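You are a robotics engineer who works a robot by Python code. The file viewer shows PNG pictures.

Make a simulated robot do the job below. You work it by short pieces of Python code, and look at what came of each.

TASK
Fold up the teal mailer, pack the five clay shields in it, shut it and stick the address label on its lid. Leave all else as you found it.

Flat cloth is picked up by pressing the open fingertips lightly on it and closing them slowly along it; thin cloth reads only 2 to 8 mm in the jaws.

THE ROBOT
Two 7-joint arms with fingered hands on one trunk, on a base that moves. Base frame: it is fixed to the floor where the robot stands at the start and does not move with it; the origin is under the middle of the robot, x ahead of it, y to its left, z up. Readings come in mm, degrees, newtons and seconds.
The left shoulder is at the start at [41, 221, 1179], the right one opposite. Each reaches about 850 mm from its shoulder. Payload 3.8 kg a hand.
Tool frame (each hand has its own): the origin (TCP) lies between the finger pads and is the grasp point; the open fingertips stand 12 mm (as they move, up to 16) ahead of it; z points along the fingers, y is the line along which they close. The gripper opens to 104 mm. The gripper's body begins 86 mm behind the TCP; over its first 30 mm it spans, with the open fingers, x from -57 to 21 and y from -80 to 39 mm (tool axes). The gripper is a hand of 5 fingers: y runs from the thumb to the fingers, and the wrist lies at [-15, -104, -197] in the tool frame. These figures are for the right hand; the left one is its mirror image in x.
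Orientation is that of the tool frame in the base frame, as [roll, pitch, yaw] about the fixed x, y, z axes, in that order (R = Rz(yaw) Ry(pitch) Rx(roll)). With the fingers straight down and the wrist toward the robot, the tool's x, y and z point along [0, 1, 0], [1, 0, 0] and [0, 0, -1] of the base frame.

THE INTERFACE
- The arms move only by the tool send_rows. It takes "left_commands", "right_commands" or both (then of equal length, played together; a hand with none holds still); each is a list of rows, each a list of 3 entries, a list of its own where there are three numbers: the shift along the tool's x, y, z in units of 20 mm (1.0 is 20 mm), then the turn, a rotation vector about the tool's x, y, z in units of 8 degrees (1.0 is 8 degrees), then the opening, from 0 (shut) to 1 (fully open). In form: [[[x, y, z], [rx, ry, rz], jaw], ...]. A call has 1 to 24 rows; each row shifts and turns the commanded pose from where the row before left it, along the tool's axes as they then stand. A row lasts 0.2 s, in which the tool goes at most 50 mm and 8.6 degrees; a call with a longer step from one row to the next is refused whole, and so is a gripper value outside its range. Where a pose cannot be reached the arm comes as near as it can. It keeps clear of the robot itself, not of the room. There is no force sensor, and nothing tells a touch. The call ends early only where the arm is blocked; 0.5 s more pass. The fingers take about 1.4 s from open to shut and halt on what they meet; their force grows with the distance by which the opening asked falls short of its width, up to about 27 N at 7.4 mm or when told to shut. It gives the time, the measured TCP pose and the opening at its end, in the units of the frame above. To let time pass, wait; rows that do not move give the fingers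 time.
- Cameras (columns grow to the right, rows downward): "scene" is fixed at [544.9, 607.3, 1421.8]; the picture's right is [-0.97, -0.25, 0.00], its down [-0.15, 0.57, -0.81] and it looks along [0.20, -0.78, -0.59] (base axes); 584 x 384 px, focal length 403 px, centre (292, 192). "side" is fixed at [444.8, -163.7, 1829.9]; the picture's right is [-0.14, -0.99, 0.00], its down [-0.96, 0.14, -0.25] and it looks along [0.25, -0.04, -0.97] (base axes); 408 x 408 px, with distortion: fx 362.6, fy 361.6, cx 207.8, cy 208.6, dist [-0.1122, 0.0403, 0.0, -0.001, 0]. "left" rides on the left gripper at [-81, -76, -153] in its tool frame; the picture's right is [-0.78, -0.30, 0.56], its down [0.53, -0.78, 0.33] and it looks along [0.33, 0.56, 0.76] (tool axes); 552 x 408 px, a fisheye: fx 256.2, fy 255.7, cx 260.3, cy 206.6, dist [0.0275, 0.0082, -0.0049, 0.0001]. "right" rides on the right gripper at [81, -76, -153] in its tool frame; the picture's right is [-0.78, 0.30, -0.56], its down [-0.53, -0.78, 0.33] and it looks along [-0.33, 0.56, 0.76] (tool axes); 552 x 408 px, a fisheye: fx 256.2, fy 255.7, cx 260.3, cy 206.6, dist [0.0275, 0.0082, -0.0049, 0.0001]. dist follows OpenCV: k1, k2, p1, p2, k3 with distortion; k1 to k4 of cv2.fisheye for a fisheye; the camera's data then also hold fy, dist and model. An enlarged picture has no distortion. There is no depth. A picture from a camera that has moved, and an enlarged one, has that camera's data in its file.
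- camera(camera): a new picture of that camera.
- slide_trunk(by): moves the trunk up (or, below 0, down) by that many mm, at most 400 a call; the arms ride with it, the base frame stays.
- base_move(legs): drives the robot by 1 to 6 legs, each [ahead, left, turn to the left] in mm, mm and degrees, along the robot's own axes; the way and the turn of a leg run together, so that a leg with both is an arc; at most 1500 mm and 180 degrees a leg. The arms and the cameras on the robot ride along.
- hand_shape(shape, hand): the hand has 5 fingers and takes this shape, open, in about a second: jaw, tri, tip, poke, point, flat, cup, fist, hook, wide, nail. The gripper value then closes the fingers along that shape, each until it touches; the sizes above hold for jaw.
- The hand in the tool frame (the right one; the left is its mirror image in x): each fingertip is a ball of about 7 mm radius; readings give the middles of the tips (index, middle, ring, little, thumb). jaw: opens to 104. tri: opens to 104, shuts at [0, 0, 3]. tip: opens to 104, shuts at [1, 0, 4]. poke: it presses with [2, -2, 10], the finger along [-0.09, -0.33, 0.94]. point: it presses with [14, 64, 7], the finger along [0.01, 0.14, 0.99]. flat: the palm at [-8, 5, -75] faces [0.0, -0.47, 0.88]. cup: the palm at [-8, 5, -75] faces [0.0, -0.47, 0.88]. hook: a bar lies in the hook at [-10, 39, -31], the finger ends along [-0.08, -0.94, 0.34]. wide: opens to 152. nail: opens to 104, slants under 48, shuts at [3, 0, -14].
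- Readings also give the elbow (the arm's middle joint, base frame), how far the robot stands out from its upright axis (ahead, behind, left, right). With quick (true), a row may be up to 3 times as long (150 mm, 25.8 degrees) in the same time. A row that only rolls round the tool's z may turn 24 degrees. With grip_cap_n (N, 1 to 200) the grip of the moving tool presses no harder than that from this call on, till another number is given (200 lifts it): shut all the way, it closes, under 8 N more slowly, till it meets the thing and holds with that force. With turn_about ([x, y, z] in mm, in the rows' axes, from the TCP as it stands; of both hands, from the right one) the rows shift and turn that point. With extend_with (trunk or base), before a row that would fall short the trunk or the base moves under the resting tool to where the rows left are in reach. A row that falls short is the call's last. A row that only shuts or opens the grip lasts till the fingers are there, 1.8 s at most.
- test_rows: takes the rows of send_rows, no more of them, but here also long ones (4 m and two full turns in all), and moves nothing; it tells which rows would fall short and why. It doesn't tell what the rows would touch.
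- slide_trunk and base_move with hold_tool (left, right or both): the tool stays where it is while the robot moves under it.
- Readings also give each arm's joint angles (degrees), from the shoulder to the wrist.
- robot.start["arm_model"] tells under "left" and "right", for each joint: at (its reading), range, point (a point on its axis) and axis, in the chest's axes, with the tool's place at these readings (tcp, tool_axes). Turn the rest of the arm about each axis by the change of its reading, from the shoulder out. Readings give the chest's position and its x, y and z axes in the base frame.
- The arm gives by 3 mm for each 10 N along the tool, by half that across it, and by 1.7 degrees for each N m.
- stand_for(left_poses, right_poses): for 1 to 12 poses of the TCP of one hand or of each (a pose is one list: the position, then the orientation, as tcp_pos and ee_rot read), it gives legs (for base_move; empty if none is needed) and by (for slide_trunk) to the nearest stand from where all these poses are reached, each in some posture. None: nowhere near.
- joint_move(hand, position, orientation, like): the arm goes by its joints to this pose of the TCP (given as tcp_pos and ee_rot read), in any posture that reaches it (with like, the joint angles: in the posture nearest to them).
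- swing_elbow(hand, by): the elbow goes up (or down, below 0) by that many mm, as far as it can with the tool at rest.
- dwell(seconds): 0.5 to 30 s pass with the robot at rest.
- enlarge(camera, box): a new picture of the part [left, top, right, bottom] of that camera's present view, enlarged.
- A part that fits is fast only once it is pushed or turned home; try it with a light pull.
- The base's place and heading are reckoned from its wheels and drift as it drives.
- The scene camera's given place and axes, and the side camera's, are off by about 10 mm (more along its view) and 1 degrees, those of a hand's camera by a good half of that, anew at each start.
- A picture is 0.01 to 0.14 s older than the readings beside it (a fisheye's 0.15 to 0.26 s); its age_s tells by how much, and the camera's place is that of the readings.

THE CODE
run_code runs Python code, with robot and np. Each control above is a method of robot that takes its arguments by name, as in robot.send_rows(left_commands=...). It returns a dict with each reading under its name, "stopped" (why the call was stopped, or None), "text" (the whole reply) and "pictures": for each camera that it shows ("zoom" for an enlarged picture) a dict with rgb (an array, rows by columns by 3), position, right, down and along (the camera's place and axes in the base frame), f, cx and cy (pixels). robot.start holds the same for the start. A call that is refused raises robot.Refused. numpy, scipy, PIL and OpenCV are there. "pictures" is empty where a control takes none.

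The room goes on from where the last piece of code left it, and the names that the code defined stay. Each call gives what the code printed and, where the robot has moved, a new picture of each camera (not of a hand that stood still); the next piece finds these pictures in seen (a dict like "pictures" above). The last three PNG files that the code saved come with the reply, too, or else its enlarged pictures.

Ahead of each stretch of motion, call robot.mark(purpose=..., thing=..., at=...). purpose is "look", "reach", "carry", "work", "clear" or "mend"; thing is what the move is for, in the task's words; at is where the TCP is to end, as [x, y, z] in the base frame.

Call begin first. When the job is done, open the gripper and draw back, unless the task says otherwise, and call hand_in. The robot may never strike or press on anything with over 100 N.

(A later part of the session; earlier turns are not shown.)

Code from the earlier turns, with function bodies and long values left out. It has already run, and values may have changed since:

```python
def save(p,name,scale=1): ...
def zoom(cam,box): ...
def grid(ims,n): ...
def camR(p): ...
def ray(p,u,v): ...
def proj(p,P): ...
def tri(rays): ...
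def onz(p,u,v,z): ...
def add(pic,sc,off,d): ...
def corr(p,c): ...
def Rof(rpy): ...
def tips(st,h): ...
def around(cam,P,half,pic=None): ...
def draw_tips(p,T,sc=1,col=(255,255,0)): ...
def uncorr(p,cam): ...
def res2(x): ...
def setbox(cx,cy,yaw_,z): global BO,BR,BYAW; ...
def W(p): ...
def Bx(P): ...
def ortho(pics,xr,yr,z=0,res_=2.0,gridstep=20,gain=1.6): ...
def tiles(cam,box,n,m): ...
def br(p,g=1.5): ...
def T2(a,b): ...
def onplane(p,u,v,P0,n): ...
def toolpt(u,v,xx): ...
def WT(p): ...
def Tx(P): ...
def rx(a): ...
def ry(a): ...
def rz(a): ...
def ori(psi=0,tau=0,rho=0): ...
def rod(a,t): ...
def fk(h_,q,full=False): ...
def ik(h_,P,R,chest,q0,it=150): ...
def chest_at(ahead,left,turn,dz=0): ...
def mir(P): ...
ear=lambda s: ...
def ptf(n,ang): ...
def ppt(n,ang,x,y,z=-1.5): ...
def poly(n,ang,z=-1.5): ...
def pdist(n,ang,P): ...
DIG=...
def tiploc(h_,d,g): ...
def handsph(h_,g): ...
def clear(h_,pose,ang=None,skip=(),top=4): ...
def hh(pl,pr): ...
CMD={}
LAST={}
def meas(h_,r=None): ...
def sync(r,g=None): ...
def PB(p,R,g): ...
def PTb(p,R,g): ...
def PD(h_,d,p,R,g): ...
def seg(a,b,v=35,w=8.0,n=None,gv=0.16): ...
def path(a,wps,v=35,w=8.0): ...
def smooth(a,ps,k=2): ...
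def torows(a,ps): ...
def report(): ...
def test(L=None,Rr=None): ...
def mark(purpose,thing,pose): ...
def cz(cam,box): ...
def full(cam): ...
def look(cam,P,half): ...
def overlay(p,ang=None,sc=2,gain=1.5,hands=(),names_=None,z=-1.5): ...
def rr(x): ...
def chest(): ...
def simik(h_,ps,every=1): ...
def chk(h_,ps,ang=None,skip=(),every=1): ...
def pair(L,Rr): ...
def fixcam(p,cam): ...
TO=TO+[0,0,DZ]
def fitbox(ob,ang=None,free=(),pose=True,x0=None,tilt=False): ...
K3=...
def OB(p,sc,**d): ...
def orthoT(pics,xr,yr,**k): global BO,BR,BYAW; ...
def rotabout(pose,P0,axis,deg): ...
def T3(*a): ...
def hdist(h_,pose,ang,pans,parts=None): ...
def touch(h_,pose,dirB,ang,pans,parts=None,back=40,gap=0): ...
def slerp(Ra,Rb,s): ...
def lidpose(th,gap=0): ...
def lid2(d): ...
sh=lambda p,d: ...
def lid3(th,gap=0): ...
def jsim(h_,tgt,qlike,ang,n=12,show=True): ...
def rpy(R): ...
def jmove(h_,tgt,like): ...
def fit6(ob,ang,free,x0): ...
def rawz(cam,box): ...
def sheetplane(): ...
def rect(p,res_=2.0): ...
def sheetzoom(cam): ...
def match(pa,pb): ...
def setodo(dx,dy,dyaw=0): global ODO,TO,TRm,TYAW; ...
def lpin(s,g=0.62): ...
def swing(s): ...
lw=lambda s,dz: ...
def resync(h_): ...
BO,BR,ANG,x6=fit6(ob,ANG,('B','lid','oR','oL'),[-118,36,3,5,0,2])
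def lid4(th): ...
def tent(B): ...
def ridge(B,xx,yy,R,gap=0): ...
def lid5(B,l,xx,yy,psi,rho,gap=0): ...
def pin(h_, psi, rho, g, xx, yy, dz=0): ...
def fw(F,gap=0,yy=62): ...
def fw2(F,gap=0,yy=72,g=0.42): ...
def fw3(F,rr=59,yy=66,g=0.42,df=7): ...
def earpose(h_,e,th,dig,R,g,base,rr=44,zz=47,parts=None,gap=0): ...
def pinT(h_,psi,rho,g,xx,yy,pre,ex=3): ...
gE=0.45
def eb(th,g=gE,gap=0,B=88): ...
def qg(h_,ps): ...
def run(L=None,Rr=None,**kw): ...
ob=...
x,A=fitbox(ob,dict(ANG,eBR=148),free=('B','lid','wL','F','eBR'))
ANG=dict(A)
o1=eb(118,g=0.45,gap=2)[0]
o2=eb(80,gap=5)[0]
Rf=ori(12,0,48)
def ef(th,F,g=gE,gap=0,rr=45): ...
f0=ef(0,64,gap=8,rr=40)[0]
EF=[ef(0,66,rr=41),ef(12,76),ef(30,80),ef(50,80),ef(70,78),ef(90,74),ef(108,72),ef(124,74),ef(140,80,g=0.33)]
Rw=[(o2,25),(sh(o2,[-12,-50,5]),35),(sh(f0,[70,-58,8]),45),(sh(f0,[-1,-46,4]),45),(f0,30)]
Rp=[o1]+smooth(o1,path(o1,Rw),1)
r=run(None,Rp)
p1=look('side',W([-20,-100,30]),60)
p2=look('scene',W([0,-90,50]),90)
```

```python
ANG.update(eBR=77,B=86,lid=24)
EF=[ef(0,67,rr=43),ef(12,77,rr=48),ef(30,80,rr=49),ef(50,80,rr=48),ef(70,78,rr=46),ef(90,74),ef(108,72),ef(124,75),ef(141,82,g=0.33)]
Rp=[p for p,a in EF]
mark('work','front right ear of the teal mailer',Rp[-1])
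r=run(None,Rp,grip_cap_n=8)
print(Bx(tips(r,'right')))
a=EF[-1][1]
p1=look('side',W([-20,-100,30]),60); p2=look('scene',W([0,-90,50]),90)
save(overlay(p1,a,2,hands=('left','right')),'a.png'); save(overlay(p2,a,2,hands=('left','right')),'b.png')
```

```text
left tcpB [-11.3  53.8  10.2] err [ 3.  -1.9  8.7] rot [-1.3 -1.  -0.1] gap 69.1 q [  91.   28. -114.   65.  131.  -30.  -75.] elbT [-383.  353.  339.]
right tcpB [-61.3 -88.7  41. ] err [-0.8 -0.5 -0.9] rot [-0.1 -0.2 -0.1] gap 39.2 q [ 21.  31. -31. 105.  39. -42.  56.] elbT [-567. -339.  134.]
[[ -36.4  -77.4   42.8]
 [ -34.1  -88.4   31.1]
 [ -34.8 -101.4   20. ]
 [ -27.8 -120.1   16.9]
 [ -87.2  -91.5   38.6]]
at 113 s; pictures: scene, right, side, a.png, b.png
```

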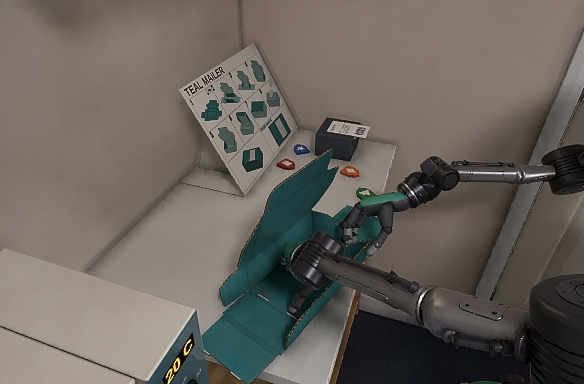

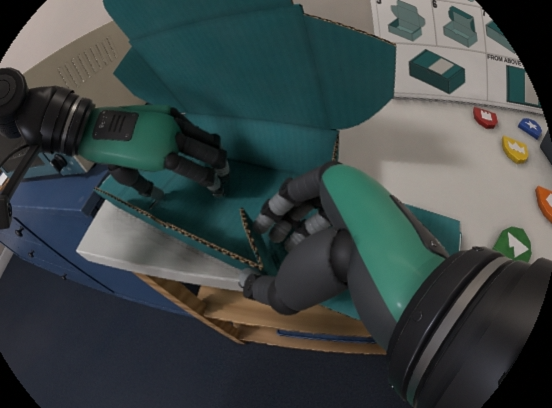

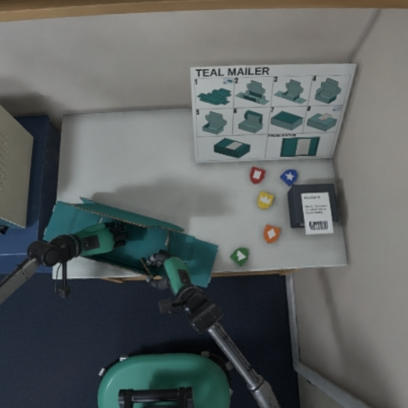

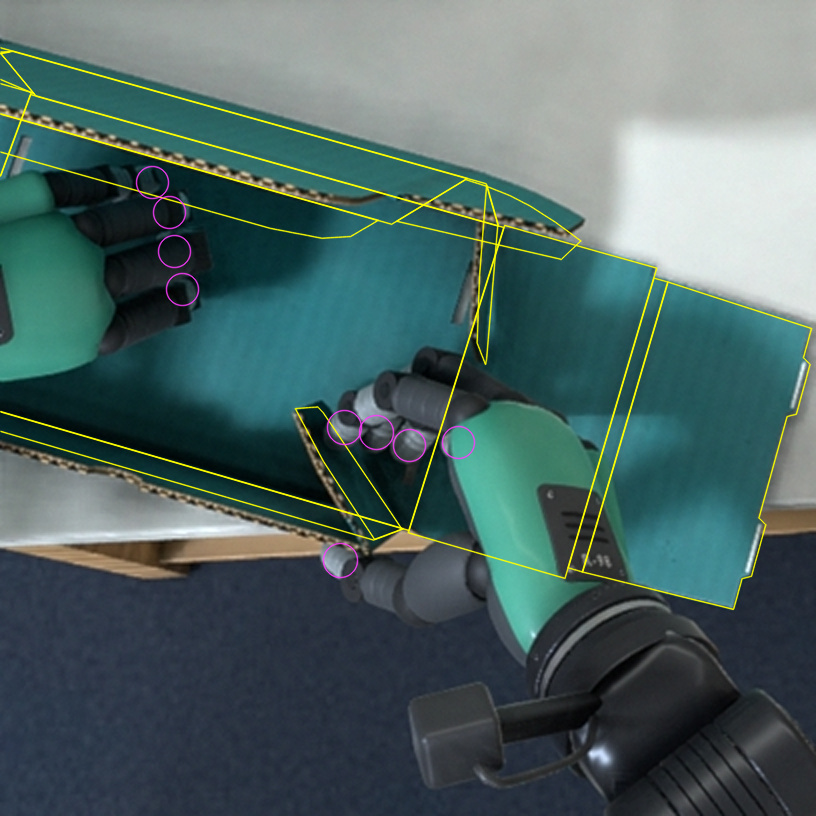

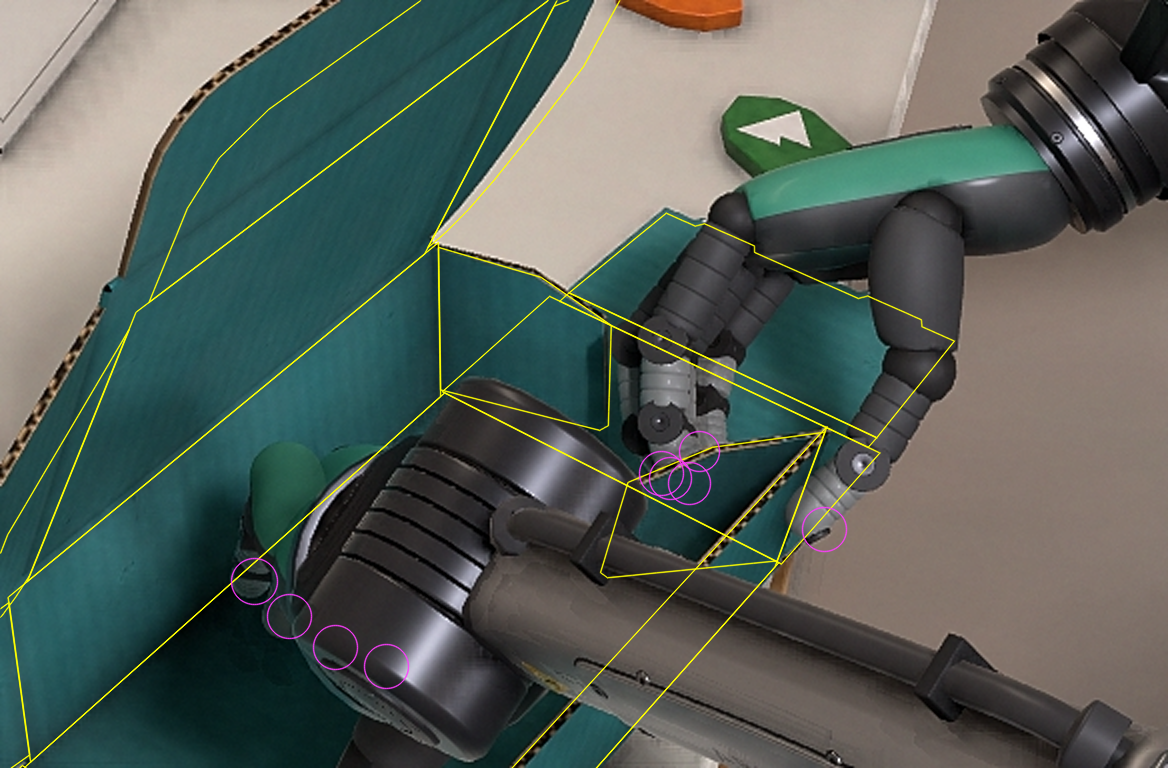

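```python
p1=look('side',W([20,0,60]),85); p3=full('right'); p2=look('scene',W([20,0,110]),140)
save(overlay(p1,None,2),'a.png'); save(overlay(p2,None,2),'b.png')
FG=('ix','md','rg','lt')
ANG.update(eFR=68,F=66,B=83.5,lid=23.5)
def flap(h_,al,psi,tau,rho,g,xx,rr,gap=0,bend=5):
    s=1 if h_=='left' else -1; S='L' if s>0 else 'R'
    b=bend*min(1,al/25); a=dict(ANG); a.update({'o'+S:al,'s'+S:b,'i'+S:b}); n=ptf('i'+S,a)[0][:,2]
    return touch(h_,PD(h_,'ix',ppt('i'+S,a,xx,s*(183.3+rr),-14),ori(-s*psi,tau,-s*rho),g),n,a,['i'+S],FG,back=40,gap=gap),a
q0=np.array(LAST['r']['right_joint angles'])
for psi,tau,xx,rr in ((35,68,-48,42),(50,68,-52,48),(60,68,-55,50),(60,75,-55,48),(50,75,-52,45)):
    p,a=flap('right',0,psi,tau,0,0.55,xx,rr,gap=5)
    q,e1,e2,pts=ik('right',p[0],p[1],chest(),[10,20,-10,100,110,-30,-60])
    print(psi,tau,[np.round(Bx(p[0]+p[1]@tiploc('right',d,0.55))) for d in ('ix','md','th')],clear('right',p,a,top=3),np.round(q),np.round(Tx(pts[3])),np.round(Tx(pts[5])))
```

```text
35 68 [array([ -48., -225.,  -42.]), array([ -37., -239.,  -42.]), array([ -67., -246., -108.])] [(5.1, 'iR', 'md0'), (6.3, 'table', 'rg2'), (43.4, 'sR', 'ix1')] [  -2.  -15.   27.   75.  122.  -59. -138.] [-670. -137.   88.] [-418. -244.  -96.]
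50 68 [array([ -52., -231.,  -36.]), array([ -38., -242.,  -37.]), array([ -65., -256., -103.])] [(3.7, 'table', 'rg2'), (5.0, 'iR', 'md1'), (39.9, 'green', 'lt1')] [   3.   -6.   27.   69.  115.  -70. -126.] [-646. -181.   82.] [-393. -303.  -91.]
60 68 [array([ -55., -233.,  -36.]), array([ -40., -241.,  -36.]), array([ -63., -260., -102.])] [(2.3, 'table', 'rg2'), (5.0, 'iR', 'md1'), (34.3, 'green', 'lt1')] [   8.   -1.   27.   62.  112.  -78. -122.] [-619. -209.   84.] [-369. -335.  -90.]
60 75 [array([ -55., -231.,  -33.]), array([ -40., -239.,  -33.]), array([ -59., -251., -102.])] [(1.8, 'table', 'rg2'), (5.0, 'iR', 'md1'), (35.5, 'green', 'lt1')] [  14.   -1.   32.   51.  113.  -87. -128.] [-590. -207.   88.] [-362. -327. -116.]
50 75 [array([ -52., -228.,  -34.]), array([ -38., -239.,  -34.]), array([ -60., -247., -103.])] [(3.0, 'table', 'rg2'), (5.1, 'iR', 'md1'), (41.3, 'green', 'lt1')] [   9.   -8.   33.   59.  116.  -79. -132.] [-617. -176.   84.] [-385. -295. -117.]
at 113 s; pictures: a.png, b.png
```

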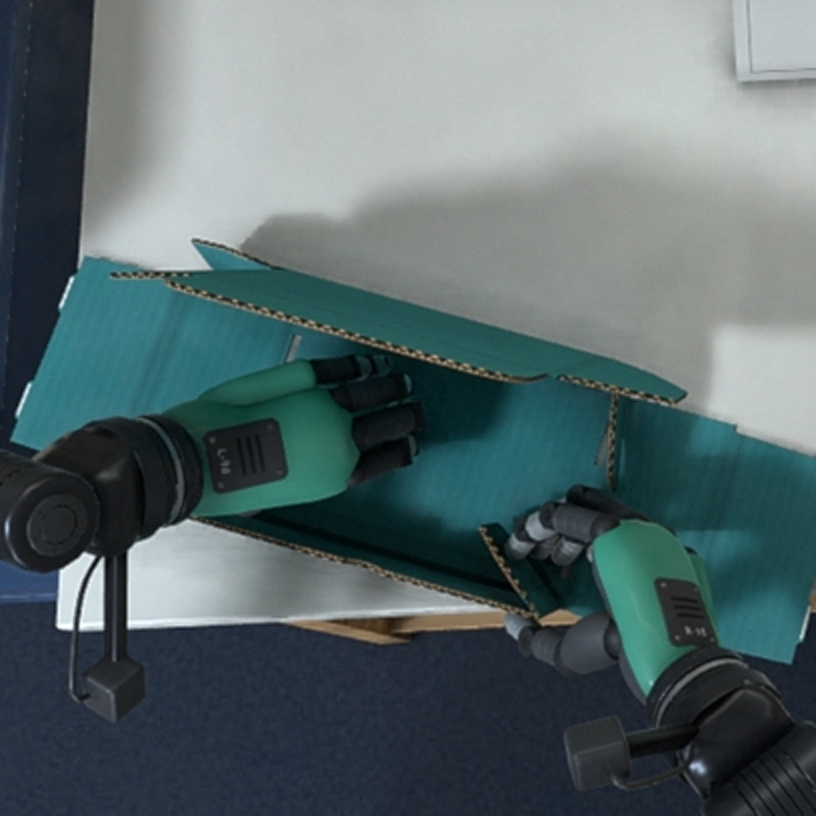

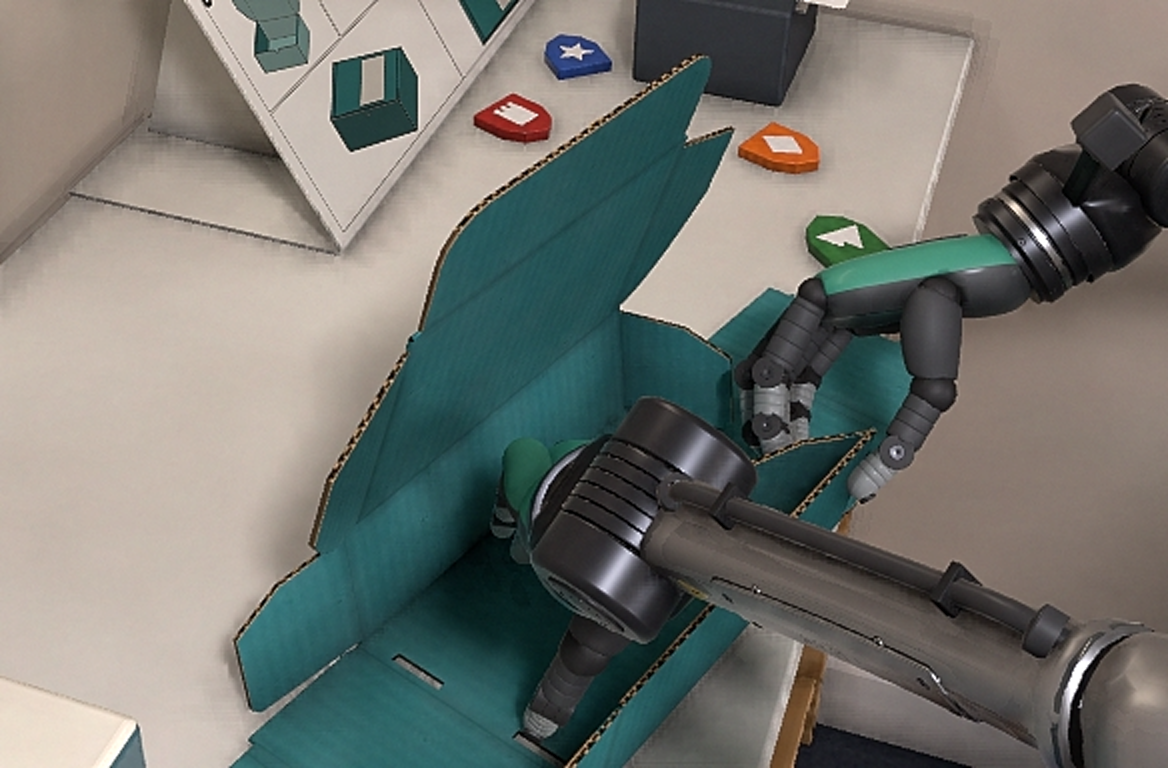

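```python
ob=OB(p1,2,wR=(678,402),wL=(112,275),eLB=(193,241),eRB=(612,490),iRF=(792,663),iLB=(86,257),iLF=(10,441),lidR=(553,378))+OB(p2,2,wR=(733,129),lidR=(686,141),eLB=(236,642),eRB=(731,362),iRB=(772,289),sLB=(418,671),lidL=(411,343))
x,A=fitbox(ob,dict(ANG),free=('B','lid','wL','wR','eBR')); setbox(x[0],x[1],x[2],TO[2]); ANG=dict(A)
def pp_(n1,n2,a):
    V=poly(n1,a); V=np.vstack([np.linspace(V[i],V[(i+1)%len(V)],25) for i in range(len(V))]); return (pdist(n2,a,V)-1.5).min()
for dB,dl in ((0,0),(3,2),(5,3),(7,4)):
    a0=dict(ANG,B=ANG['B']-dB,lid=ANG['lid']-dl)
    c=min(min(pp_('iR',n,dict(a0,oR=o,sR=s,iR=s)) for n in ('wR','lid')) for o,s in [(o,5) for o in range(55,91,2)]+[(90,s) for s in range(5,45,3)])
    print(dB,dl,round(c,1),'wing x at z130',np.round(ppt('lid',a0,202,-98)))
# lean of the left hand about thumb-index line
T=tips(LAST['r'],'left'); ax=T[0]-T[4]; ax/=np.linalg.norm(ax); Lm=(*meas('left'),CMD['left'][2])
for d in (0,6,10,14,-10):
    P=rotabout(Lm,T[4],ax,d); print(d,np.round(Bx(P[0]+P[1]@np.array([15,-104,-197]))),[round(Bx(P[0]+P[1]@tiploc('left',k,P[2]))[2],1) for k in DIG],clear('left',P,dict(ANG,B=ANG['B']-5,lid=ANG['lid']-3),skip=('base','oL','table'),top=3))
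```

```text
centre T [-78.7  43.3  -0. ] yawT -18.58 pitch 0.0 {'B': 85.4, 'lid': 20.2, 'wL': 14.7, 'wR': -2.2, 'eBR': 75.4} res [-1.6  0.  -2.   0.  -1.6  1.8 -0.2 -6.5 -1.3  1.9  0.8 -1.1  1.5 -1.1  1.5  0.5  0.3 -1.2  1.2 -2.1  1.8  0.9  2.   0.2 -0.4  0.5  0.2 -0.1  0.3 -0.7]
0 0 -3.0 wing x at z130 [ 54. -98. 131.]
3 2 -1.8 wing x at z130 [ 63. -98. 132.]
5 3 4.3 wing x at z130 [ 69. -98. 132.]
7 4 10.4 wing x at z130 [ 75. -98. 132.]
0 [-98. 131. 201.] [np.float64(6.4), np.float64(10.3), np.float64(19.1), np.float64(39.7), np.float64(6.9)] [(25.8, 'B', 'lt2'), (30.3, 'F', 'th2'), (30.4, 'lid', 'lt1')]
6 [-117.  123.  195.] [np.float64(6.3), np.float64(12.0), np.float64(22.3), np.float64(43.8), np.float64(7.0)] [(27.7, 'F', 'th0'), (29.9, 'B', 'lt2'), (32.8, 'eFL', 'th2')]
10 [-129.  118.  189.] [np.float64(6.3), np.float64(13.1), np.float64(24.3), np.float64(46.2), np.float64(7.0)] [(22.6, 'F', 'th0'), (32.4, 'eFL', 'th2'), (32.8, 'B', 'lt2')]
14 [-140.  113.  183.] [np.float64(6.3), np.float64(14.1), np.float64(26.2), np.float64(48.5), np.float64(7.0)] [(17.0, 'F', 'th0'), (31.8, 'eFL', 'th2'), (34.8, 'B', 'rg2')]
-10 [-66. 144. 206.] [np.float64(6.4), np.float64(7.4), np.float64(13.5), np.float64(32.2), np.float64(6.9)] [(18.3, 'B', 'lt1'), (24.6, 'lid', 'lt1'), (30.4, 'F', 'th2')]
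at 113 s; pictures: none, as the robot has not moved
```

```python
aT=dict(ANG,B=79.5,lid=17)
for psi in (-66,-76,-86):
  for rho in (12,6,0):
    lo=None
    for xx in np.arange(-20,40,1.):
        P=pin('left',psi,rho,0.68,xx,96)
        if hdist('left',P,aT,['lid','wL','tk'])<1: break
    q,e1,e2,pts=ik('left',P[0],P[1],chest(),LAST['r']['left_joint angles'],it=40)
    print(psi,rho,xx,[np.round(Bx(P[0]+P[1]@tiploc('left',k,0.68))) for k in ('ix','md')],clear('left',P,aT,skip=('base','oL','table'),top=3),np.round(q),round(e1))
```

```text
-66 12 2.0 [array([31., 16.,  7.]), array([46., 23.,  9.])] [(-5.2, 'B', 'lt1'), (0.7, 'lid', 'lt1'), (30.5, 'wL', 'palm')] [ 72.  16. -70.  41. 100. -56. -79.] 0
-66 6 -3.0 [array([26., 16.,  7.]), array([42., 23.,  8.])] [(-5.2, 'B', 'lt1'), (0.9, 'lid', 'lt0'), (23.9, 'wL', 'palm')] [ 75.  10. -68.  28. 101. -64. -82.] 0
-66 0 -7.0 [array([22., 16.,  8.]), array([38., 23.,  7.])] [(-5.3, 'B', 'lt1'), (0.5, 'lid', 'lt0'), (16.7, 'wL', 'palm')] [ 79.   1. -71.   9. 108. -70. -89.] 9
-76 12 12.0 [array([27., 12.,  7.]), array([43., 16.,  9.])] [(-4.3, 'B', 'lt1'), (0.9, 'lid', 'lt1'), (26.4, 'wL', 'palm')] [ 76.   5. -64.  19. 101. -67. -99.] 0
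-76 6 7.0 [array([22., 12.,  7.]), array([38., 16.,  8.])] [(-4.5, 'B', 'lt1'), (0.6, 'lid', 'lt0'), (18.9, 'wL', 'palm')] [  79.    1.  -74.    9.  111.  -71. -100.] 12
-76 0 2.0 [array([17., 12.,  8.]), array([33., 16.,  7.])] [(-3.8, 'B', 'lt1'), (0.1, 'lid', 'lt0'), (9.4, 'wL', 'wrist')] [ 80.   1. -80.  10. 118. -74. -96.] 22
-86 12 24.0 [array([24., 11.,  7.]), array([41., 12.,  9.])] [(-3.6, 'B', 'lt1'), (0.8, 'lid', 'lt1'), (15.2, 'wL', 'wrist')] [  79.   -2.  -69.    5.  108.  -74. -114.] 22
-86 6 19.0 [array([19., 11.,  7.]), array([36., 12.,  8.])] [(-3.8, 'B', 'lt1'), (0.1, 'lid', 'lt0'), (4.2, 'wL', 'wrist')] [  80.    1.  -82.   10.  119.  -74. -107.] 26
-86 0 4.0 [array([ 4., 11.,  8.]), array([21., 12.,  7.])] [(0.9, 'wL', 'wrist'), (6.5, 'B', 'lt1'), (7.6, 'lid', 'palm')] [ 80.   7. -87.  21. 123. -77. -99.] 39
at 113 s; pictures: none, as the robot has not moved
```

```python
aT=dict(ANG,B=79.5)
for xx in np.arange(-30,20,1.):
    P=pin('left',-63,14,0.68,xx,96)
    if hdist('left',P,aT,['B'])<4.5: break
Lpin0,Lpin=pinT('left',-63,14,0.68,xx,96,8)
print(xx,[np.round(Bx(P[0]+P[1]@tiploc('left',k,0.68))) for k in DIG],clear('left',P,aT,skip=('base','oL','table'),top=3),np.round(ik('left',P[0],P[1],chest(),LAST['r']['left_joint angles'],it=40)[0]))
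gF=0.5
def flap(h_,al,gap=0,bend=5,RA=(16,0,78),base=None,x0=-50,x1=-32,r0=47):
    s=1 if h_=='left' else -1; S='L' if s>0 else 'R'
    R=slerp(ori(-s*RA[0],RA[1],-s*RA[2]),ori(-s*86,48,s*8),np.clip((al-14)/76,0,1))
    b=bend*min(1,al/25); a=dict(base or aT); a.update({'o'+S:al,'s'+S:b,'i'+S:b}); n=ptf('i'+S,a)[0][:,2]
    return touch(h_,PD(h_,'ix',ppt('i'+S,a,np.interp(al,[10,90],[x0,x1]),s*(183.3+np.interp(al,[0,40,90],[r0,46,43])),-14),R,gF),n,a,['i'+S],FG,back=40,gap=gap),a
def roll(h_,ph,xx=-32,base=None,o=90,pen=0):
    s=1 if h_=='left' else -1; S='L' if s>0 else 'R'
    tau=np.interp(ph,[10,50,90,110,135,160,180],[48,42,29,18,4,-3,-3]); g=np.interp(ph,[90,110,135,160,180],[gF,0.47,0.37,0.22,0.08]); rr=np.interp(ph,[10,90,135,180],[43,45,44,39])
    a=dict(base or aT); a.update({'o'+S:o,'s'+S:ph/2,'i'+S:ph/2}); n=ptf('i'+S,a)[0][:,2]
    return touch(h_,PD(h_,'ix',ppt('i'+S,a,xx,s*(183.3+rr),-12),ori(-s*np.interp(ph,[10,135],[86,90]),tau,s*8),g),n,a,['i'+S],FG,back=20,gap=-pen),a
FL=[flap('right',al) for al in (0,8,14,21,28,35,42,49,56,62,68,74,80,85,90)]
RL=[roll('right',ph) for ph in (28,46,64,82,97,110,122,134,146,158,170,180)]
for p,a in FL[::2]+RL: print(a['oR'],a['sR']*2,[np.round(Bx(p[0]+p[1]@tiploc('right',k,p[2]))) for k in ('ix','th')],clear('right',p,a,top=4),hh(Lpin0,p)[0])
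```

```text
-9.0 [array([24., 18.,  7.]), array([39., 25., 10.]), array([53., 31., 18.]), array([62., 37., 38.]), array([-9., 96.,  7.])] [(4.1, 'B', 'lt2'), (9.9, 'lid', 'lt1'), (38.8, 'wL', 'palm')] [ 72.  23. -74.  53.  98. -50. -71.]
0 0.0 [array([ -50., -230.,  -21.]), array([-113., -250.,  -26.])] [(-0.5, 'table', 'md0'), (0.0, 'iR', 'ix1'), (30.7, 'green', 'ix0'), (42.2, 'sR', 'ix2')] 236.6
14 5.6000000000000005 [array([ -49., -229.,   22.]), array([-112., -249.,   16.])] [(0.0, 'iR', 'ix1'), (2.8, 'table', 'rg0'), (27.2, 'green', 'rg0'), (39.5, 'sR', 'ix2')] 227.4
28 10 [array([ -46., -218.,   54.]), array([-103., -243.,   32.])] [(-0.0, 'iR', 'ix1'), (10.0, 'table', 'lt1'), (23.5, 'green', 'lt0'), (38.3, 'sR', 'md2')] 214.1
42 10 [array([ -43., -201.,   78.]), array([ -90., -232.,   43.])] [(-0.0, 'iR', 'ix1'), (34.9, 'sR', 'md2'), (40.7, 'oR', 'md2'), (45.5, 'table', 'lt1')] 198.0
56 10 [array([ -40., -176.,   98.]), array([ -72., -213.,   53.])] [(0.0, 'iR', 'ix1'), (32.2, 'sR', 'md2'), (38.3, 'oR', 'md2'), (47.1, 'eFR', 'md2')] 175.9
68 10 [array([ -37., -154.,  110.]), array([ -55., -194.,   60.])] [(-0.0, 'iR', 'ix2'), (32.5, 'sR', 'md2'), (38.7, 'oR', 'md2'), (39.2, 'eFR', 'md2')] 154.9
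80 10 [array([ -34., -129.,  116.]), array([ -37., -173.,   66.])] [(-0.0, 'iR', 'ix2'), (34.7, 'sR', 'md2'), (35.8, 'eFR', 'th2'), (40.9, 'oR', 'md2')] 132.3
90 10 [array([ -32., -109.,  117.]), array([ -22., -155.,   69.])] [(0.0, 'iR', 'ix2'), (19.6, 'eFR', 'th2'), (35.3, 'sR', 'ix2'), (37.6, 'oR', 'th2')] 112.3
90 28.0 [array([-32., -94., 115.]), array([ -22., -142.,   70.])] [(0.0, 'iR', 'ix2'), (9.2, 'eFR', 'th2'), (25.0, 'oR', 'th2'), (25.0, 'sR', 'th2')] 97.5
90 46.0 [array([-32., -80., 109.]), array([ -22., -130.,   66.])] [(-0.0, 'iR', 'ix2'), (2.4, 'eFR', 'th2'), (13.2, 'oR', 'th2'), (13.2, 'sR', 'th2')] 82.6
90 64.0 [array([-32., -69.,  99.]), array([ -23., -123.,   61.])] [(0.0, 'iR', 'ix2'), (1.2, 'eFR', 'th2'), (5.5, 'oR', 'th2'), (6.9, 'sR', 'th2')] 69.3
90 82.0 [array([-32., -61.,  86.]), array([ -23., -118.,   53.])] [(-0.4, 'eFR', 'th2'), (-0.0, 'iR', 'ix2'), (1.4, 'oR', 'th2'), (6.3, 'sR', 'th2')] 59.2
90 97.0 [array([-32., -58.,  74.]), array([ -24., -118.,   48.])] [(-1.9, 'eFR', 'th2'), (-0.0, 'iR', 'ix2'), (0.8, 'oR', 'th2'), (6.4, 'sR', 'th2')] 52.8
90 110.0 [array([-32., -59.,  63.]), array([ -24., -119.,   45.])] [(-2.9, 'eFR', 'th2'), (-0.0, 'iR', 'ix2'), (2.1, 'oR', 'th2'), (6.3, 'sR', 'th2')] 48.4
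90 122.0 [array([-32., -61.,  54.]), array([ -25., -118.,   44.])] [(-2.4, 'eFR', 'th1'), (0.0, 'iR', 'ix2'), (1.4, 'oR', 'th2'), (3.9, 'sR', 'th1')] 46.4
90 134.0 [array([-32., -65.,  45.]), array([ -26., -118.,   42.])] [(-1.9, 'eFR', 'th1'), (0.0, 'iR', 'ix2'), (1.5, 'oR', 'th2'), (2.1, 'sR', 'th1')] 44.2
90 146.0 [array([-32., -72.,  38.]), array([ -26., -118.,   39.])] [(-2.0, 'eFR', 'th1'), (-0.0, 'iR', 'ix2'), (0.7, 'oR', 'th1'), (1.2, 'sR', 'th1')] 45.0
90 158.0 [array([-32., -79.,  33.]), array([ -26., -118.,   36.])] [(-2.3, 'eFR', 'th1'), (-0.0, 'iR', 'ix2'), (0.1, 'oR', 'th1'), (0.1, 'sR', 'th1')] 47.2
90 170.0 [array([-32., -87.,  30.]), array([ -26., -117.,   33.])] [(-3.4, 'eFR', 'th1'), (0.0, 'iR', 'ix2'), (0.2, 'oR', 'th2'), (1.1, 'sR', 'th1')] 52.0
90 180.0 [array([-32., -94.,  28.]), array([ -26., -117.,   31.])] [(-4.8, 'eFR', 'th1'), (-0.2, 'oR', 'th2'), (0.0, 'iR', 'ix2'), (2.4, 'sR', 'th1')] 56.4
at 113 s; pictures: none, as the robot has not moved
```

```python
kw=dict(RA=(7,0,78),x0=-58,r0=49)
als=(0,8,14,21,28,35,42,49,56,62,68,74,80,85,90)
FL=[flap('right',al,**kw) for al in als]
for p,a in FL[:6]: print(a['oR'],[np.round(Bx(p[0]+p[1]@tiploc('right',k,p[2]))) for k in ('ix','th')],clear('right',p,a,top=4))
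s0=flap('right',0,gap=8,**kw)[0]
ANG.update(eFR=68,F=66)
o1=ef(112,72,g=0.5,gap=2)[0]; o2=ef(78,68,g=0.5,gap=6)[0]
mid=(sh(s0,[-42,22,52])[0],slerp(Rf,BR.T@s0[1],0.6),gF); mid=(mid[0],BR@mid[1],gF)
Rw=[(o2,25),(sh(o2,[-12,-36,2]),35),(mid,40),(sh(s0,[-48,0,2]),35),(s0,25)]
Rp=[o1]+smooth(o1,path(o1,Rw),1)
chk('right',Rp,ANG); simik('right',Rp+[p for p,a in FL]+[p for p,a in RL],3)
cL=CMD['left']; up=sh(cL,[0,0,12])
Lp=[cL]*3+[sh(cL,[0,0,6]),up]+seg(up,sh(Lpin0,[0,0,4]),n=2)+[sh(Lpin,[0,0,4]),Lpin]
test(Lp,Rp+[p for p,a in FL]+[p for p,a in RL])
```

```text
0 [array([ -58., -232.,  -19.]), array([-124., -242.,  -25.])] [(0.1, 'iR', 'ix1'), (14.9, 'table', 'md0'), (43.7, 'sR', 'ix2'), (46.9, 'green', 'ix0')]
8 [array([ -58., -233.,    6.]), array([-124., -243.,   -0.])] [(0.0, 'iR', 'ix1'), (15.0, 'table', 'md0'), (41.7, 'sR', 'ix2'), (42.3, 'green', 'md0')]
14 [array([ -57., -230.,   23.]), array([-122., -240.,   17.])] [(0.0, 'iR', 'ix1'), (16.3, 'table', 'md1'), (40.6, 'sR', 'ix2'), (42.2, 'green', 'md0')]
21 [array([ -54., -224.,   40.]), array([-118., -238.,   26.])] [(-0.0, 'iR', 'ix1'), (12.3, 'table', 'rg1'), (38.1, 'green', 'rg0'), (40.0, 'sR', 'ix2')]
28 [array([ -52., -217.,   55.]), array([-112., -235.,   32.])] [(-0.0, 'iR', 'ix1'), (16.5, 'table', 'lt1'), (38.1, 'green', 'lt0'), (38.5, 'sR', 'md2')]
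35 [array([ -50., -209.,   68.]), array([-105., -231.,   37.])] [(0.0, 'iR', 'ix1'), (27.9, 'table', 'lt1'), (36.6, 'sR', 'md2'), (40.4, 'green', 'lt0')]
0 [ -68. -113.   42.] [(-7.4, 'eFR', 'rg2'), (10.4, 'F', 'th2'), (13.5, 'oR', 'lt2')]
1 [ -72. -128.   42.] [(-5.4, 'eFR', 'md2'), (13.5, 'oR', 'lt2'), (16.5, 'sR', 'lt1')]
2 [ -77. -143.   42.] [(-0.7, 'eFR', 'ix2'), (13.8, 'oR', 'lt2'), (13.9, 'sR', 'lt2')]
3 [ -83. -160.   43.] [(14.5, 'iR', 'lt2'), (15.2, 'oR', 'rg2'), (16.0, 'sR', 'rg2')]
4 [ -91. -177.   41.] [(12.2, 'iR', 'lt2'), (13.8, 'sR', 'rg2'), (15.8, 'oR', 'rg2')]
5 [-103. -191.   36.] [(3.5, 'iR', 'lt2'), (14.7, 'sR', 'rg2'), (19.5, 'oR', 'rg2')]
6 [-117. -205.   27.] [(1.8, 'iR', 'rg1'), (24.3, 'sR', 'md2'), (25.7, 'oR', 'md2')]
7 [-129. -218.   15.] [(6.9, 'iR', 'rg1'), (36.5, 'sR', 'md2'), (38.1, 'oR', 'md2')]
8 [-135. -230.   -6.] [(13.5, 'iR', 'md0'), (45.8, 'sR', 'ix2'), (47.3, 'oR', 'ix2')]
9 [-131. -238.  -25.] [(15.8, 'iR', 'ix1'), (52.5, 'sR', 'ix2'), (53.0, 'table', 'md0')]
10 [-114. -241.  -32.] [(9.4, 'iR', 'ix1'), (37.7, 'table', 'md0'), (49.6, 'sR', 'ix2')]
11 [ -90. -241.  -33.] [(8.0, 'iR', 'ix1'), (14.9, 'table', 'md0'), (47.0, 'sR', 'ix2')]
0 [ 17.  35. -29. 108.  42. -41.  56.] 0 0 elb [-582. -356.  138.] wr [-301. -186.  163.]
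3 [ 11.  45. -26. 114.  47. -37.  56.] 0 0 elb [-612. -395.  161.] wr [-330. -225.  164.]
6 [ -1.  60. -28. 115.  67.  -9.  49.] 0 0 elb [-649. -444.  214.] wr [-386. -274.  112.]
9 [ 19.  65. -65.  98.  50.  30.  81.] 0 0 elb [-612. -452.  234.] wr [-420. -311.    7.]
12 [ 25.  62. -67.  90.  43.  31.  92.] 0 0 elb [-593. -444.  226.] wr [-382. -327.    2.]
15 [ 27.  68. -64.  99.  42.  28.  87.] 0 0 elb [-597. -460.  254.] wr [-370. -328.   55.]
18 [ 33.  66. -64.  97.  26.  31.  80.] 0 0 elb [-580. -456.  254.] wr [-330. -329.   83.]
21 [ 40.  62. -64.  93.   9.  33.  74.] 0 0 elb [-554. -444.  249.] wr [-284. -316.  112.]
24 [ 47.  56. -64.  89.  -7.  35.  69.] 0 0 elb [-525. -427.  244.] wr [-242. -294.  138.]
27 [ 53.  51. -66.  86. -21.  35.  71.] 0 0 elb [-498. -409.  244.] wr [-215. -263.  162.]
30 [ 67.  47. -80.  86. -40.  27.  94.] 0 0 elb [-462. -394.  272.] wr [-199. -215.  187.]
33 [ 85.  42. -99.  87. -70.  29. 133.] 0 0 elb [-423. -371.  324.] wr [-186. -164.  226.]
36 [ 74.  36. -81.  84. -98.  50. 150.] 0 0 elb [-419. -348.  284.] wr [-178. -127.  240.]
38 [  65.   35.  -69.   84. -105.   56.  148.] 0 0 elb [-431. -344.  253.] wr [-180. -132.  236.]
left 9 every row is in reach
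left fingertips at the last pose, as now bent (base frame): [[669.0, 34.0, 800.0], [686.0, 35.0, 804.0], [701.0, 35.0, 812.0], [712.0, 36.0, 827.0], [671.0, 120.0, 804.0]]
right 39 every row is in reach
right fingertips at the last pose, as now bent (base frame): [[577.0, -35.0, 832.0], [592.0, -39.0, 834.0], [606.0, -48.0, 839.0], [619.0, -51.0, 854.0], [564.0, -74.0, 836.0]]
at 113 s; pictures: scene, side
```

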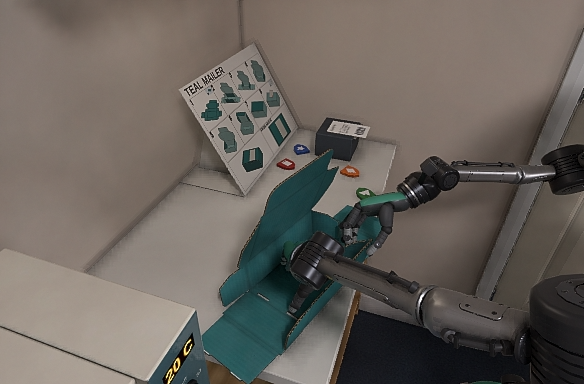

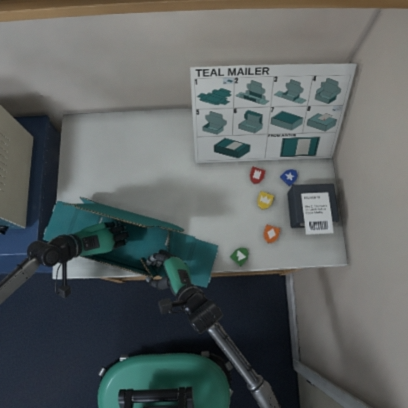

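```python
kw=dict(RA=(13,0,58),x0=-57,r0=48)
FL=[flap('right',al,**kw) for al in als]
for p,a in FL[:8]: print(a['oR'],[np.round(Bx(p[0]+p[1]@tiploc('right',k,p[2]))) for k in ('ix','th')],clear('right',p,a,top=4))
s0=flap('right',0,gap=6,**kw)[0]
Rw=[(o2,25),(sh(o2,[-10,-40,2]),35),(sh(s0,[0,-22,72]),45),(sh(s0,[0,-42,28]),30),(sh(s0,[0,-24,4]),25),(s0,25)]
Rp=[o1]+smooth(o1,path(o1,Rw),1)
chk('right',Rp,ANG); simik('right',Rp+[p for p,a in FL]+[p for p,a in RL],3)
```

```text
0 [array([ -57., -231.,  -33.]), array([-121., -250.,  -38.])] [(0.0, 'iR', 'ix1'), (9.0, 'table', 'md0'), (38.6, 'green', 'md0'), (48.9, 'sR', 'ix2')]
8 [array([ -57., -234.,   -5.]), array([-121., -253.,  -10.])] [(0.0, 'iR', 'ix1'), (9.9, 'table', 'md0'), (36.7, 'green', 'md0'), (44.9, 'sR', 'ix2')]
14 [array([ -56., -232.,   14.]), array([-120., -251.,   10.])] [(0.0, 'iR', 'ix1'), (14.2, 'table', 'md1'), (35.3, 'green', 'rg0'), (42.7, 'sR', 'ix2')]
21 [array([ -54., -228.,   33.]), array([-115., -251.,   21.])] [(0.0, 'iR', 'ix1'), (13.8, 'table', 'rg1'), (35.2, 'green', 'rg0'), (41.8, 'sR', 'ix2')]
28 [array([ -51., -221.,   50.]), array([-109., -248.,   30.])] [(0.0, 'iR', 'ix1'), (22.9, 'table', 'lt2'), (38.4, 'green', 'lt1'), (40.9, 'sR', 'ix2')]
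35 [array([ -49., -213.,   64.]), array([-102., -244.,   37.])] [(0.0, 'iR', 'ix1'), (36.8, 'table', 'lt2'), (40.3, 'sR', 'ix2'), (46.4, 'oR', 'ix2')]
42 [array([ -47., -203.,   76.]), array([ -94., -237.,   44.])] [(0.0, 'iR', 'ix1'), (39.7, 'sR', 'ix2'), (45.8, 'oR', 'ix2'), (53.2, 'table', 'rg2')]
49 [array([ -45., -192.,   87.]), array([ -85., -229.,   50.])] [(0.0, 'iR', 'ix1'), (38.2, 'sR', 'md2'), (43.9, 'oR', 'md2'), (58.4, 'eFR', 'ix2')]
0 [ -68. -113.   42.] [(-7.4, 'eFR', 'rg2'), (10.4, 'F', 'th2'), (13.5, 'oR', 'lt2')]
1 [ -72. -128.   42.] [(-5.4, 'eFR', 'md2'), (13.5, 'oR', 'lt2'), (16.5, 'sR', 'lt1')]
2 [ -77. -143.   42.] [(-0.3, 'eFR', 'ix2'), (13.8, 'oR', 'lt2'), (13.8, 'sR', 'lt2')]
3 [ -82. -162.   43.] [(14.5, 'iR', 'lt2'), (15.2, 'oR', 'rg2'), (15.6, 'sR', 'rg2')]
4 [ -85. -187.   42.] [(12.5, 'iR', 'lt2'), (17.9, 'sR', 'rg2'), (19.9, 'table', 'rg2')]
5 [ -87. -224.   36.] [(4.7, 'iR', 'lt2'), (20.2, 'table', 'rg1'), (36.9, 'sR', 'md2')]
6 [ -87. -258.   25.] [(6.8, 'iR', 'rg2'), (21.9, 'table', 'rg1'), (36.7, 'green', 'rg0')]
7 [ -88. -276.    6.] [(10.5, 'iR', 'ix2'), (23.1, 'table', 'md1'), (34.8, 'green', 'md0')]
8 [ -88. -282.  -13.] [(13.1, 'iR', 'ix2'), (20.8, 'table', 'md0'), (36.0, 'green', 'md0')]
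9 [ -88. -277.  -28.] [(15.9, 'iR', 'ix2'), (19.5, 'table', 'md0'), (38.1, 'green', 'md0')]
10 [ -88. -265.  -38.] [(13.7, 'iR', 'ix1'), (15.4, 'table', 'md0'), (39.9, 'green', 'md0')]
11 [ -88. -244.  -44.] [(6.0, 'iR', 'ix0'), (9.0, 'table', 'md0'), (39.9, 'green', 'md0')]
0 [ 17.  35. -29. 108.  42. -41.  56.] 0 0 elb [-582. -356.  138.] wr [-301. -186.  163.]
3 [ 11.  45. -26. 114.  48. -36.  55.] 0 0 elb [-612. -397.  163.] wr [-329. -228.  164.]
6 [ -7.  57. -12. 109.  99. -23.  13.] 0 0 elb [-666. -439.  206.] wr [-365. -336.  120.]
9 [-10.  29.   5.  99.  89. -45.  -2.] 0 0 elb [-695. -343.  122.] wr [-371. -356.   64.]
12 [ -7.  24.   2.  98.  83. -45.  -1.] 0 0 elb [-686. -319.  109.] wr [-361. -325.   56.]
15 [ -7.  27.   4. 106.  83. -47.   1.] 0 0 elb [-684. -335.  117.] wr [-355. -328.  112.]
18 [ -1.  24.   5. 104.  89. -52. -26.] 0 0 elb [-657. -320.  107.] wr [-328. -327.  130.]
21 [  8.  21.   3.  99.  94. -58. -50.] 0 0 elb [-616. -304.  104.] wr [-289. -311.  142.]
24 [ 17.  19.  -2.  91.  97. -63. -71.] 0 0 elb [-573. -292.  109.] wr [-246. -291.  149.]
27 [ 24.  19.  -8.  86.  96. -63. -80.] 0 0 elb [-541. -288.  120.] wr [-215. -263.  162.]
30 [ 32.  23. -21.  86.  85. -58. -68.] 0 0 elb [-513. -304.  141.] wr [-199. -215.  187.]
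33 [ 45.  29. -40.  87.  72. -60. -46.] 0 0 elb [-471. -324.  183.] wr [-186. -164.  226.]
36 [ 57.  31. -56.  84.  68. -63. -35.] 0 0 elb [-440. -326.  221.] wr [-178. -127.  240.]
38 [ 58.  32. -59.  84.  70. -61. -34.] 0 0 elb [-440. -334.  227.] wr [-180. -132.  236.]
at 113 s; pictures: none, as the robot has not moved
```

```python
Rw=[(o2,25),(sh(o2,[-10,-40,6]),35),(sh(s0,[0,-24,84]),45),(sh(s0,[-2,-45,30]),30),(sh(s0,[-1,-24,4]),25),(s0,25)]
Rp=[o1]+smooth(o1,path(o1,Rw),1)
print([clear('right',p,ANG,top=1)[0][0] for p in Rp])
mark('reach','right side wall of the teal mailer',s0)
r=run(Lp,Rp)
print(Bx(tips(r,'left'))); print(Bx(tips(r,'right')))
p1=look('side',W([0,-60,50]),85); p2=look('scene',W([20,-60,90]),130)
save(overlay(p1,aT,2,hands=('left','right')),'a.png'); save(overlay(p2,aT,2,hands=('left','right')),'b.png')
```

```text
[-7.4, -5.4, -0.4, 16.5, 17.0, 12.7, 12.7, 16.2, 15.1, 16.8, 13.7, 6.0]
left tcpB [11.2 58.1 11.7] err [1.5 0.7 9.3] rot [-1.3 -1.   0. ] gap 69.1 q [  88.   21. -109.   51.  134.  -39.  -79.] elbT [-377.  322.  322.]
right tcpB [ -86.3 -244.2  -44.7] err [ 1.2  0.3 -1.1] rot [-0.2 -0.1 -0.3] gap 51.5 q [ -3.  44. -16.  96. 104. -26.  -4.] elbT [-664. -397.  158.]
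[[25.6 18.5  7.1]
 [39.8 26.  11.4]
 [54.3 31.7 19.2]
 [63.2 38.8 33.9]
 [-8.  96.6  8. ]]
[[ -55.7 -230.7  -41. ]
 [ -53.8 -239.4  -56.5]
 [ -51.3 -250.6  -68.7]
 [ -43.3 -268.2  -73.8]
 [-120.4 -249.3  -46.8]]
at 117 s; pictures: scene, right, left, side, a.png, b.png
```

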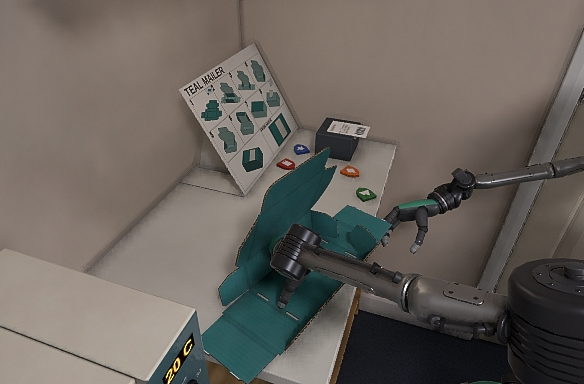

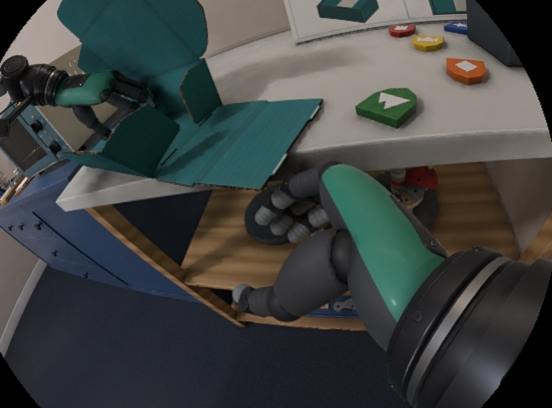

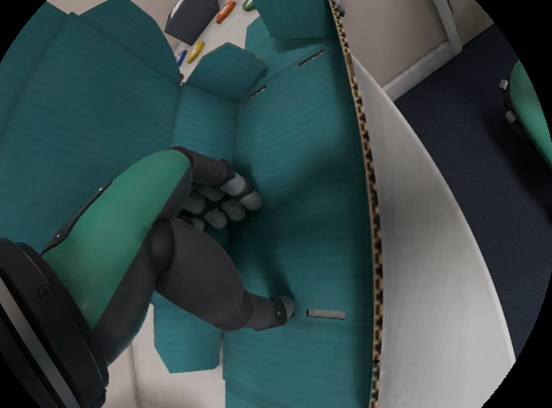

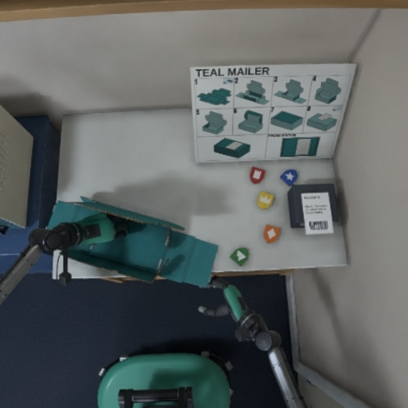

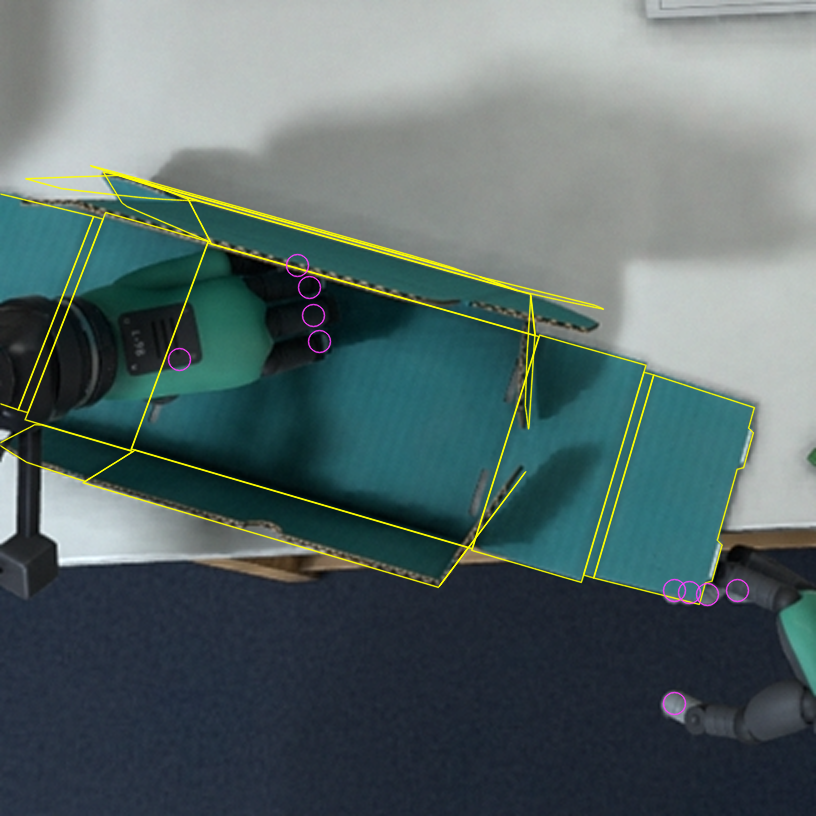

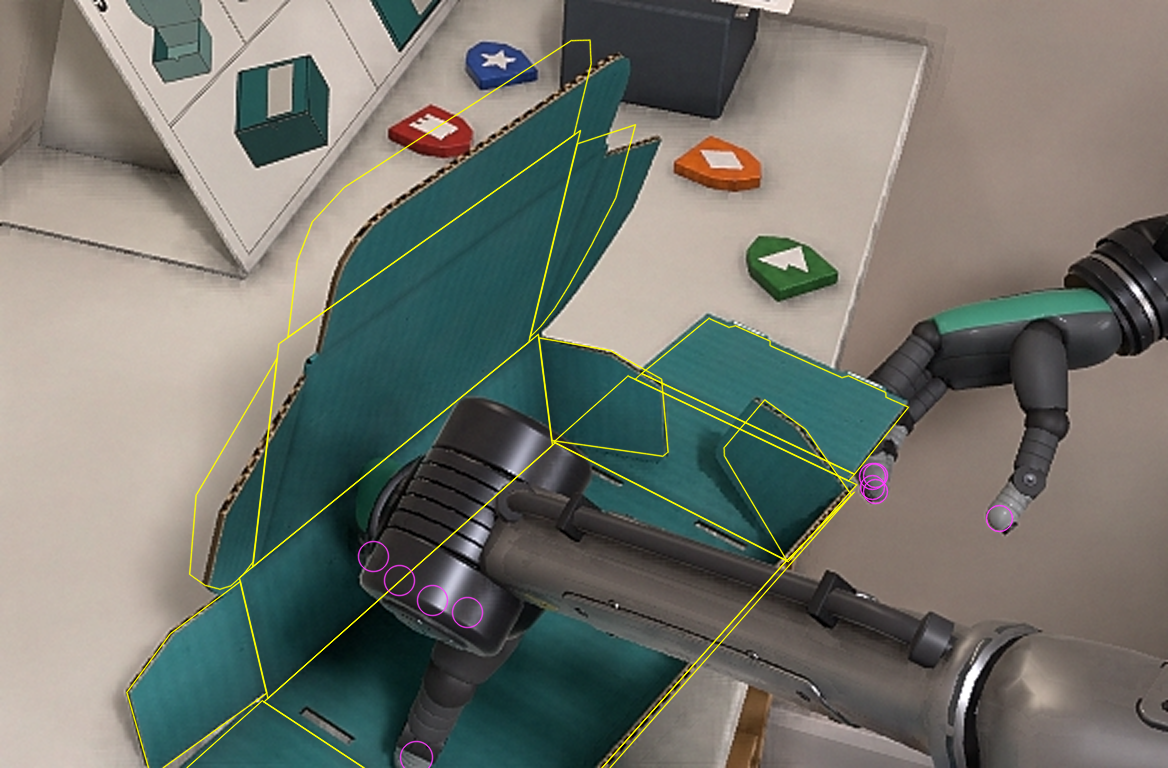

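```python
K3.update(bR=('B',133.5,-106,-1.5),bL=('B',133.5,106,-1.5),wRm=('wR',237,-156,-1.5),wLm=('wL',237,156,-1.5),aRB=('eBR',129,-143,-1.5),aRF=('eFR',-129,-143,-1.5),aLB=('eBL',129,143,-1.5),aLF=('eFL',-129,143,-1.5))
ob=OB(p1,2,wRm=(594,329),wLm=(22,202),eLB=(104,174),eRB=(526,426),iRB=(754,407),eRF=(523,467),fR=(438,585),sRF=(478,492))+OB(p2,2,wRm=(660,138),wLm=(220,513),eLB=(128,692),eRB=(664,384),iRB=(710,315),iRF=(908,407),sLB=(328,724),bR=(540,338),bL=(240,581),eRF=(763,402),lidL=(310,360))
x,A=fitbox(ob,dict(ANG),free=('B','lid','wL','wR','eBR','eBL','F','eFR')); setbox(x[0],x[1],x[2],TO[2]); ANG=dict(A)
def flapclear(a0,S='R'):
    return min(min(pp_('i'+S,n,dict(a0,**{'o'+S:o,'s'+S:s,'i'+S:s})) for n in ('w'+S,'lid')) for o,s in [(o,5) for o in np.arange(55,91,1.)]+[(90,s) for s in np.arange(5,45,2.)])
print(flapclear(ANG),ppt('lid',ANG,202,-98))
T=tips(LAST['r'],'left'); ax=T[0]-T[4]; ax/=np.linalg.norm(ax); Lm=(*meas('left'),CMD['left'][2])
for d in (0,-5,-10,-14):
    P=rotabout(Lm,T[4],ax,d); print(d,[round(Bx(P[0]+P[1]@tiploc('left',k,P[2]))[2],1) for k in DIG],clear('left',P,ANG,skip=('base','oL','table'),top=3),np.round(ik('left',P[0],P[1],chest(),LAST['r']['left_joint angles'],it=20)[0]))
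save(overlay(full('left'),ANG,2,hands=('left',)),'a.png')
```

```text
centre T [-77.9  42.7  -0. ] yawT -18.8 pitch 0.0 {'B': 83.6, 'lid': 20.3, 'wL': 16.2, 'wR': -1.0, 'eBR': 73.2, 'eBL': -9.6, 'F': 71.2, 'eFR': 65.6} res [-2.9  0.2 -0.7 -0.6 -0.3 -0.4  0.2 -7.6  0.9  0.4 -4.4 10.   2.3 -6.2  0.3  0.8 -0.3 -1.3  0.8 -0.1  0.7 -0.5  2.2  1.3 -0.1  0.4  0.6 -1.1 -0.1  0.1  3.
 -1.   2.6 -0.7 -4.2 -1.5 -0.5  0.6]
-2.9977287469576432 [ 58.  -98.  131.1]
0 [np.float64(7.9), np.float64(11.0), np.float64(19.0), np.float64(39.1), np.float64(8.6)] [(0.5, 'B', 'lt1'), (4.7, 'lid', 'lt1'), (30.4, 'wL', 'palm')] [ 82.  23. -96.  52. 119. -42. -74.]
-5 [np.float64(7.9), np.float64(9.5), np.float64(16.2), np.float64(35.3), np.float64(8.6)] [(-3.4, 'B', 'lt1'), (1.1, 'lid', 'lt0'), (21.6, 'wL', 'palm')] [ 81.  18. -94.  43. 121. -50. -76.]
-10 [np.float64(7.9), np.float64(8.1), np.float64(13.3), np.float64(31.3), np.float64(8.5)] [(-7.0, 'B', 'lt1'), (-3.5, 'lid', 'lt0'), (12.8, 'wL', 'palm')] [ 81.  11. -91.  29. 123. -58. -80.]
-14 [np.float64(7.9), np.float64(6.9), np.float64(11.0), np.float64(28.0), np.float64(8.5)] [(-9.6, 'B', 'lt1'), (-8.0, 'lid', 'lt0'), (5.9, 'wL', 'palm')] [ 80.   5. -90.  17. 125. -65. -83.]
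at 117 s; pictures: a.png
```

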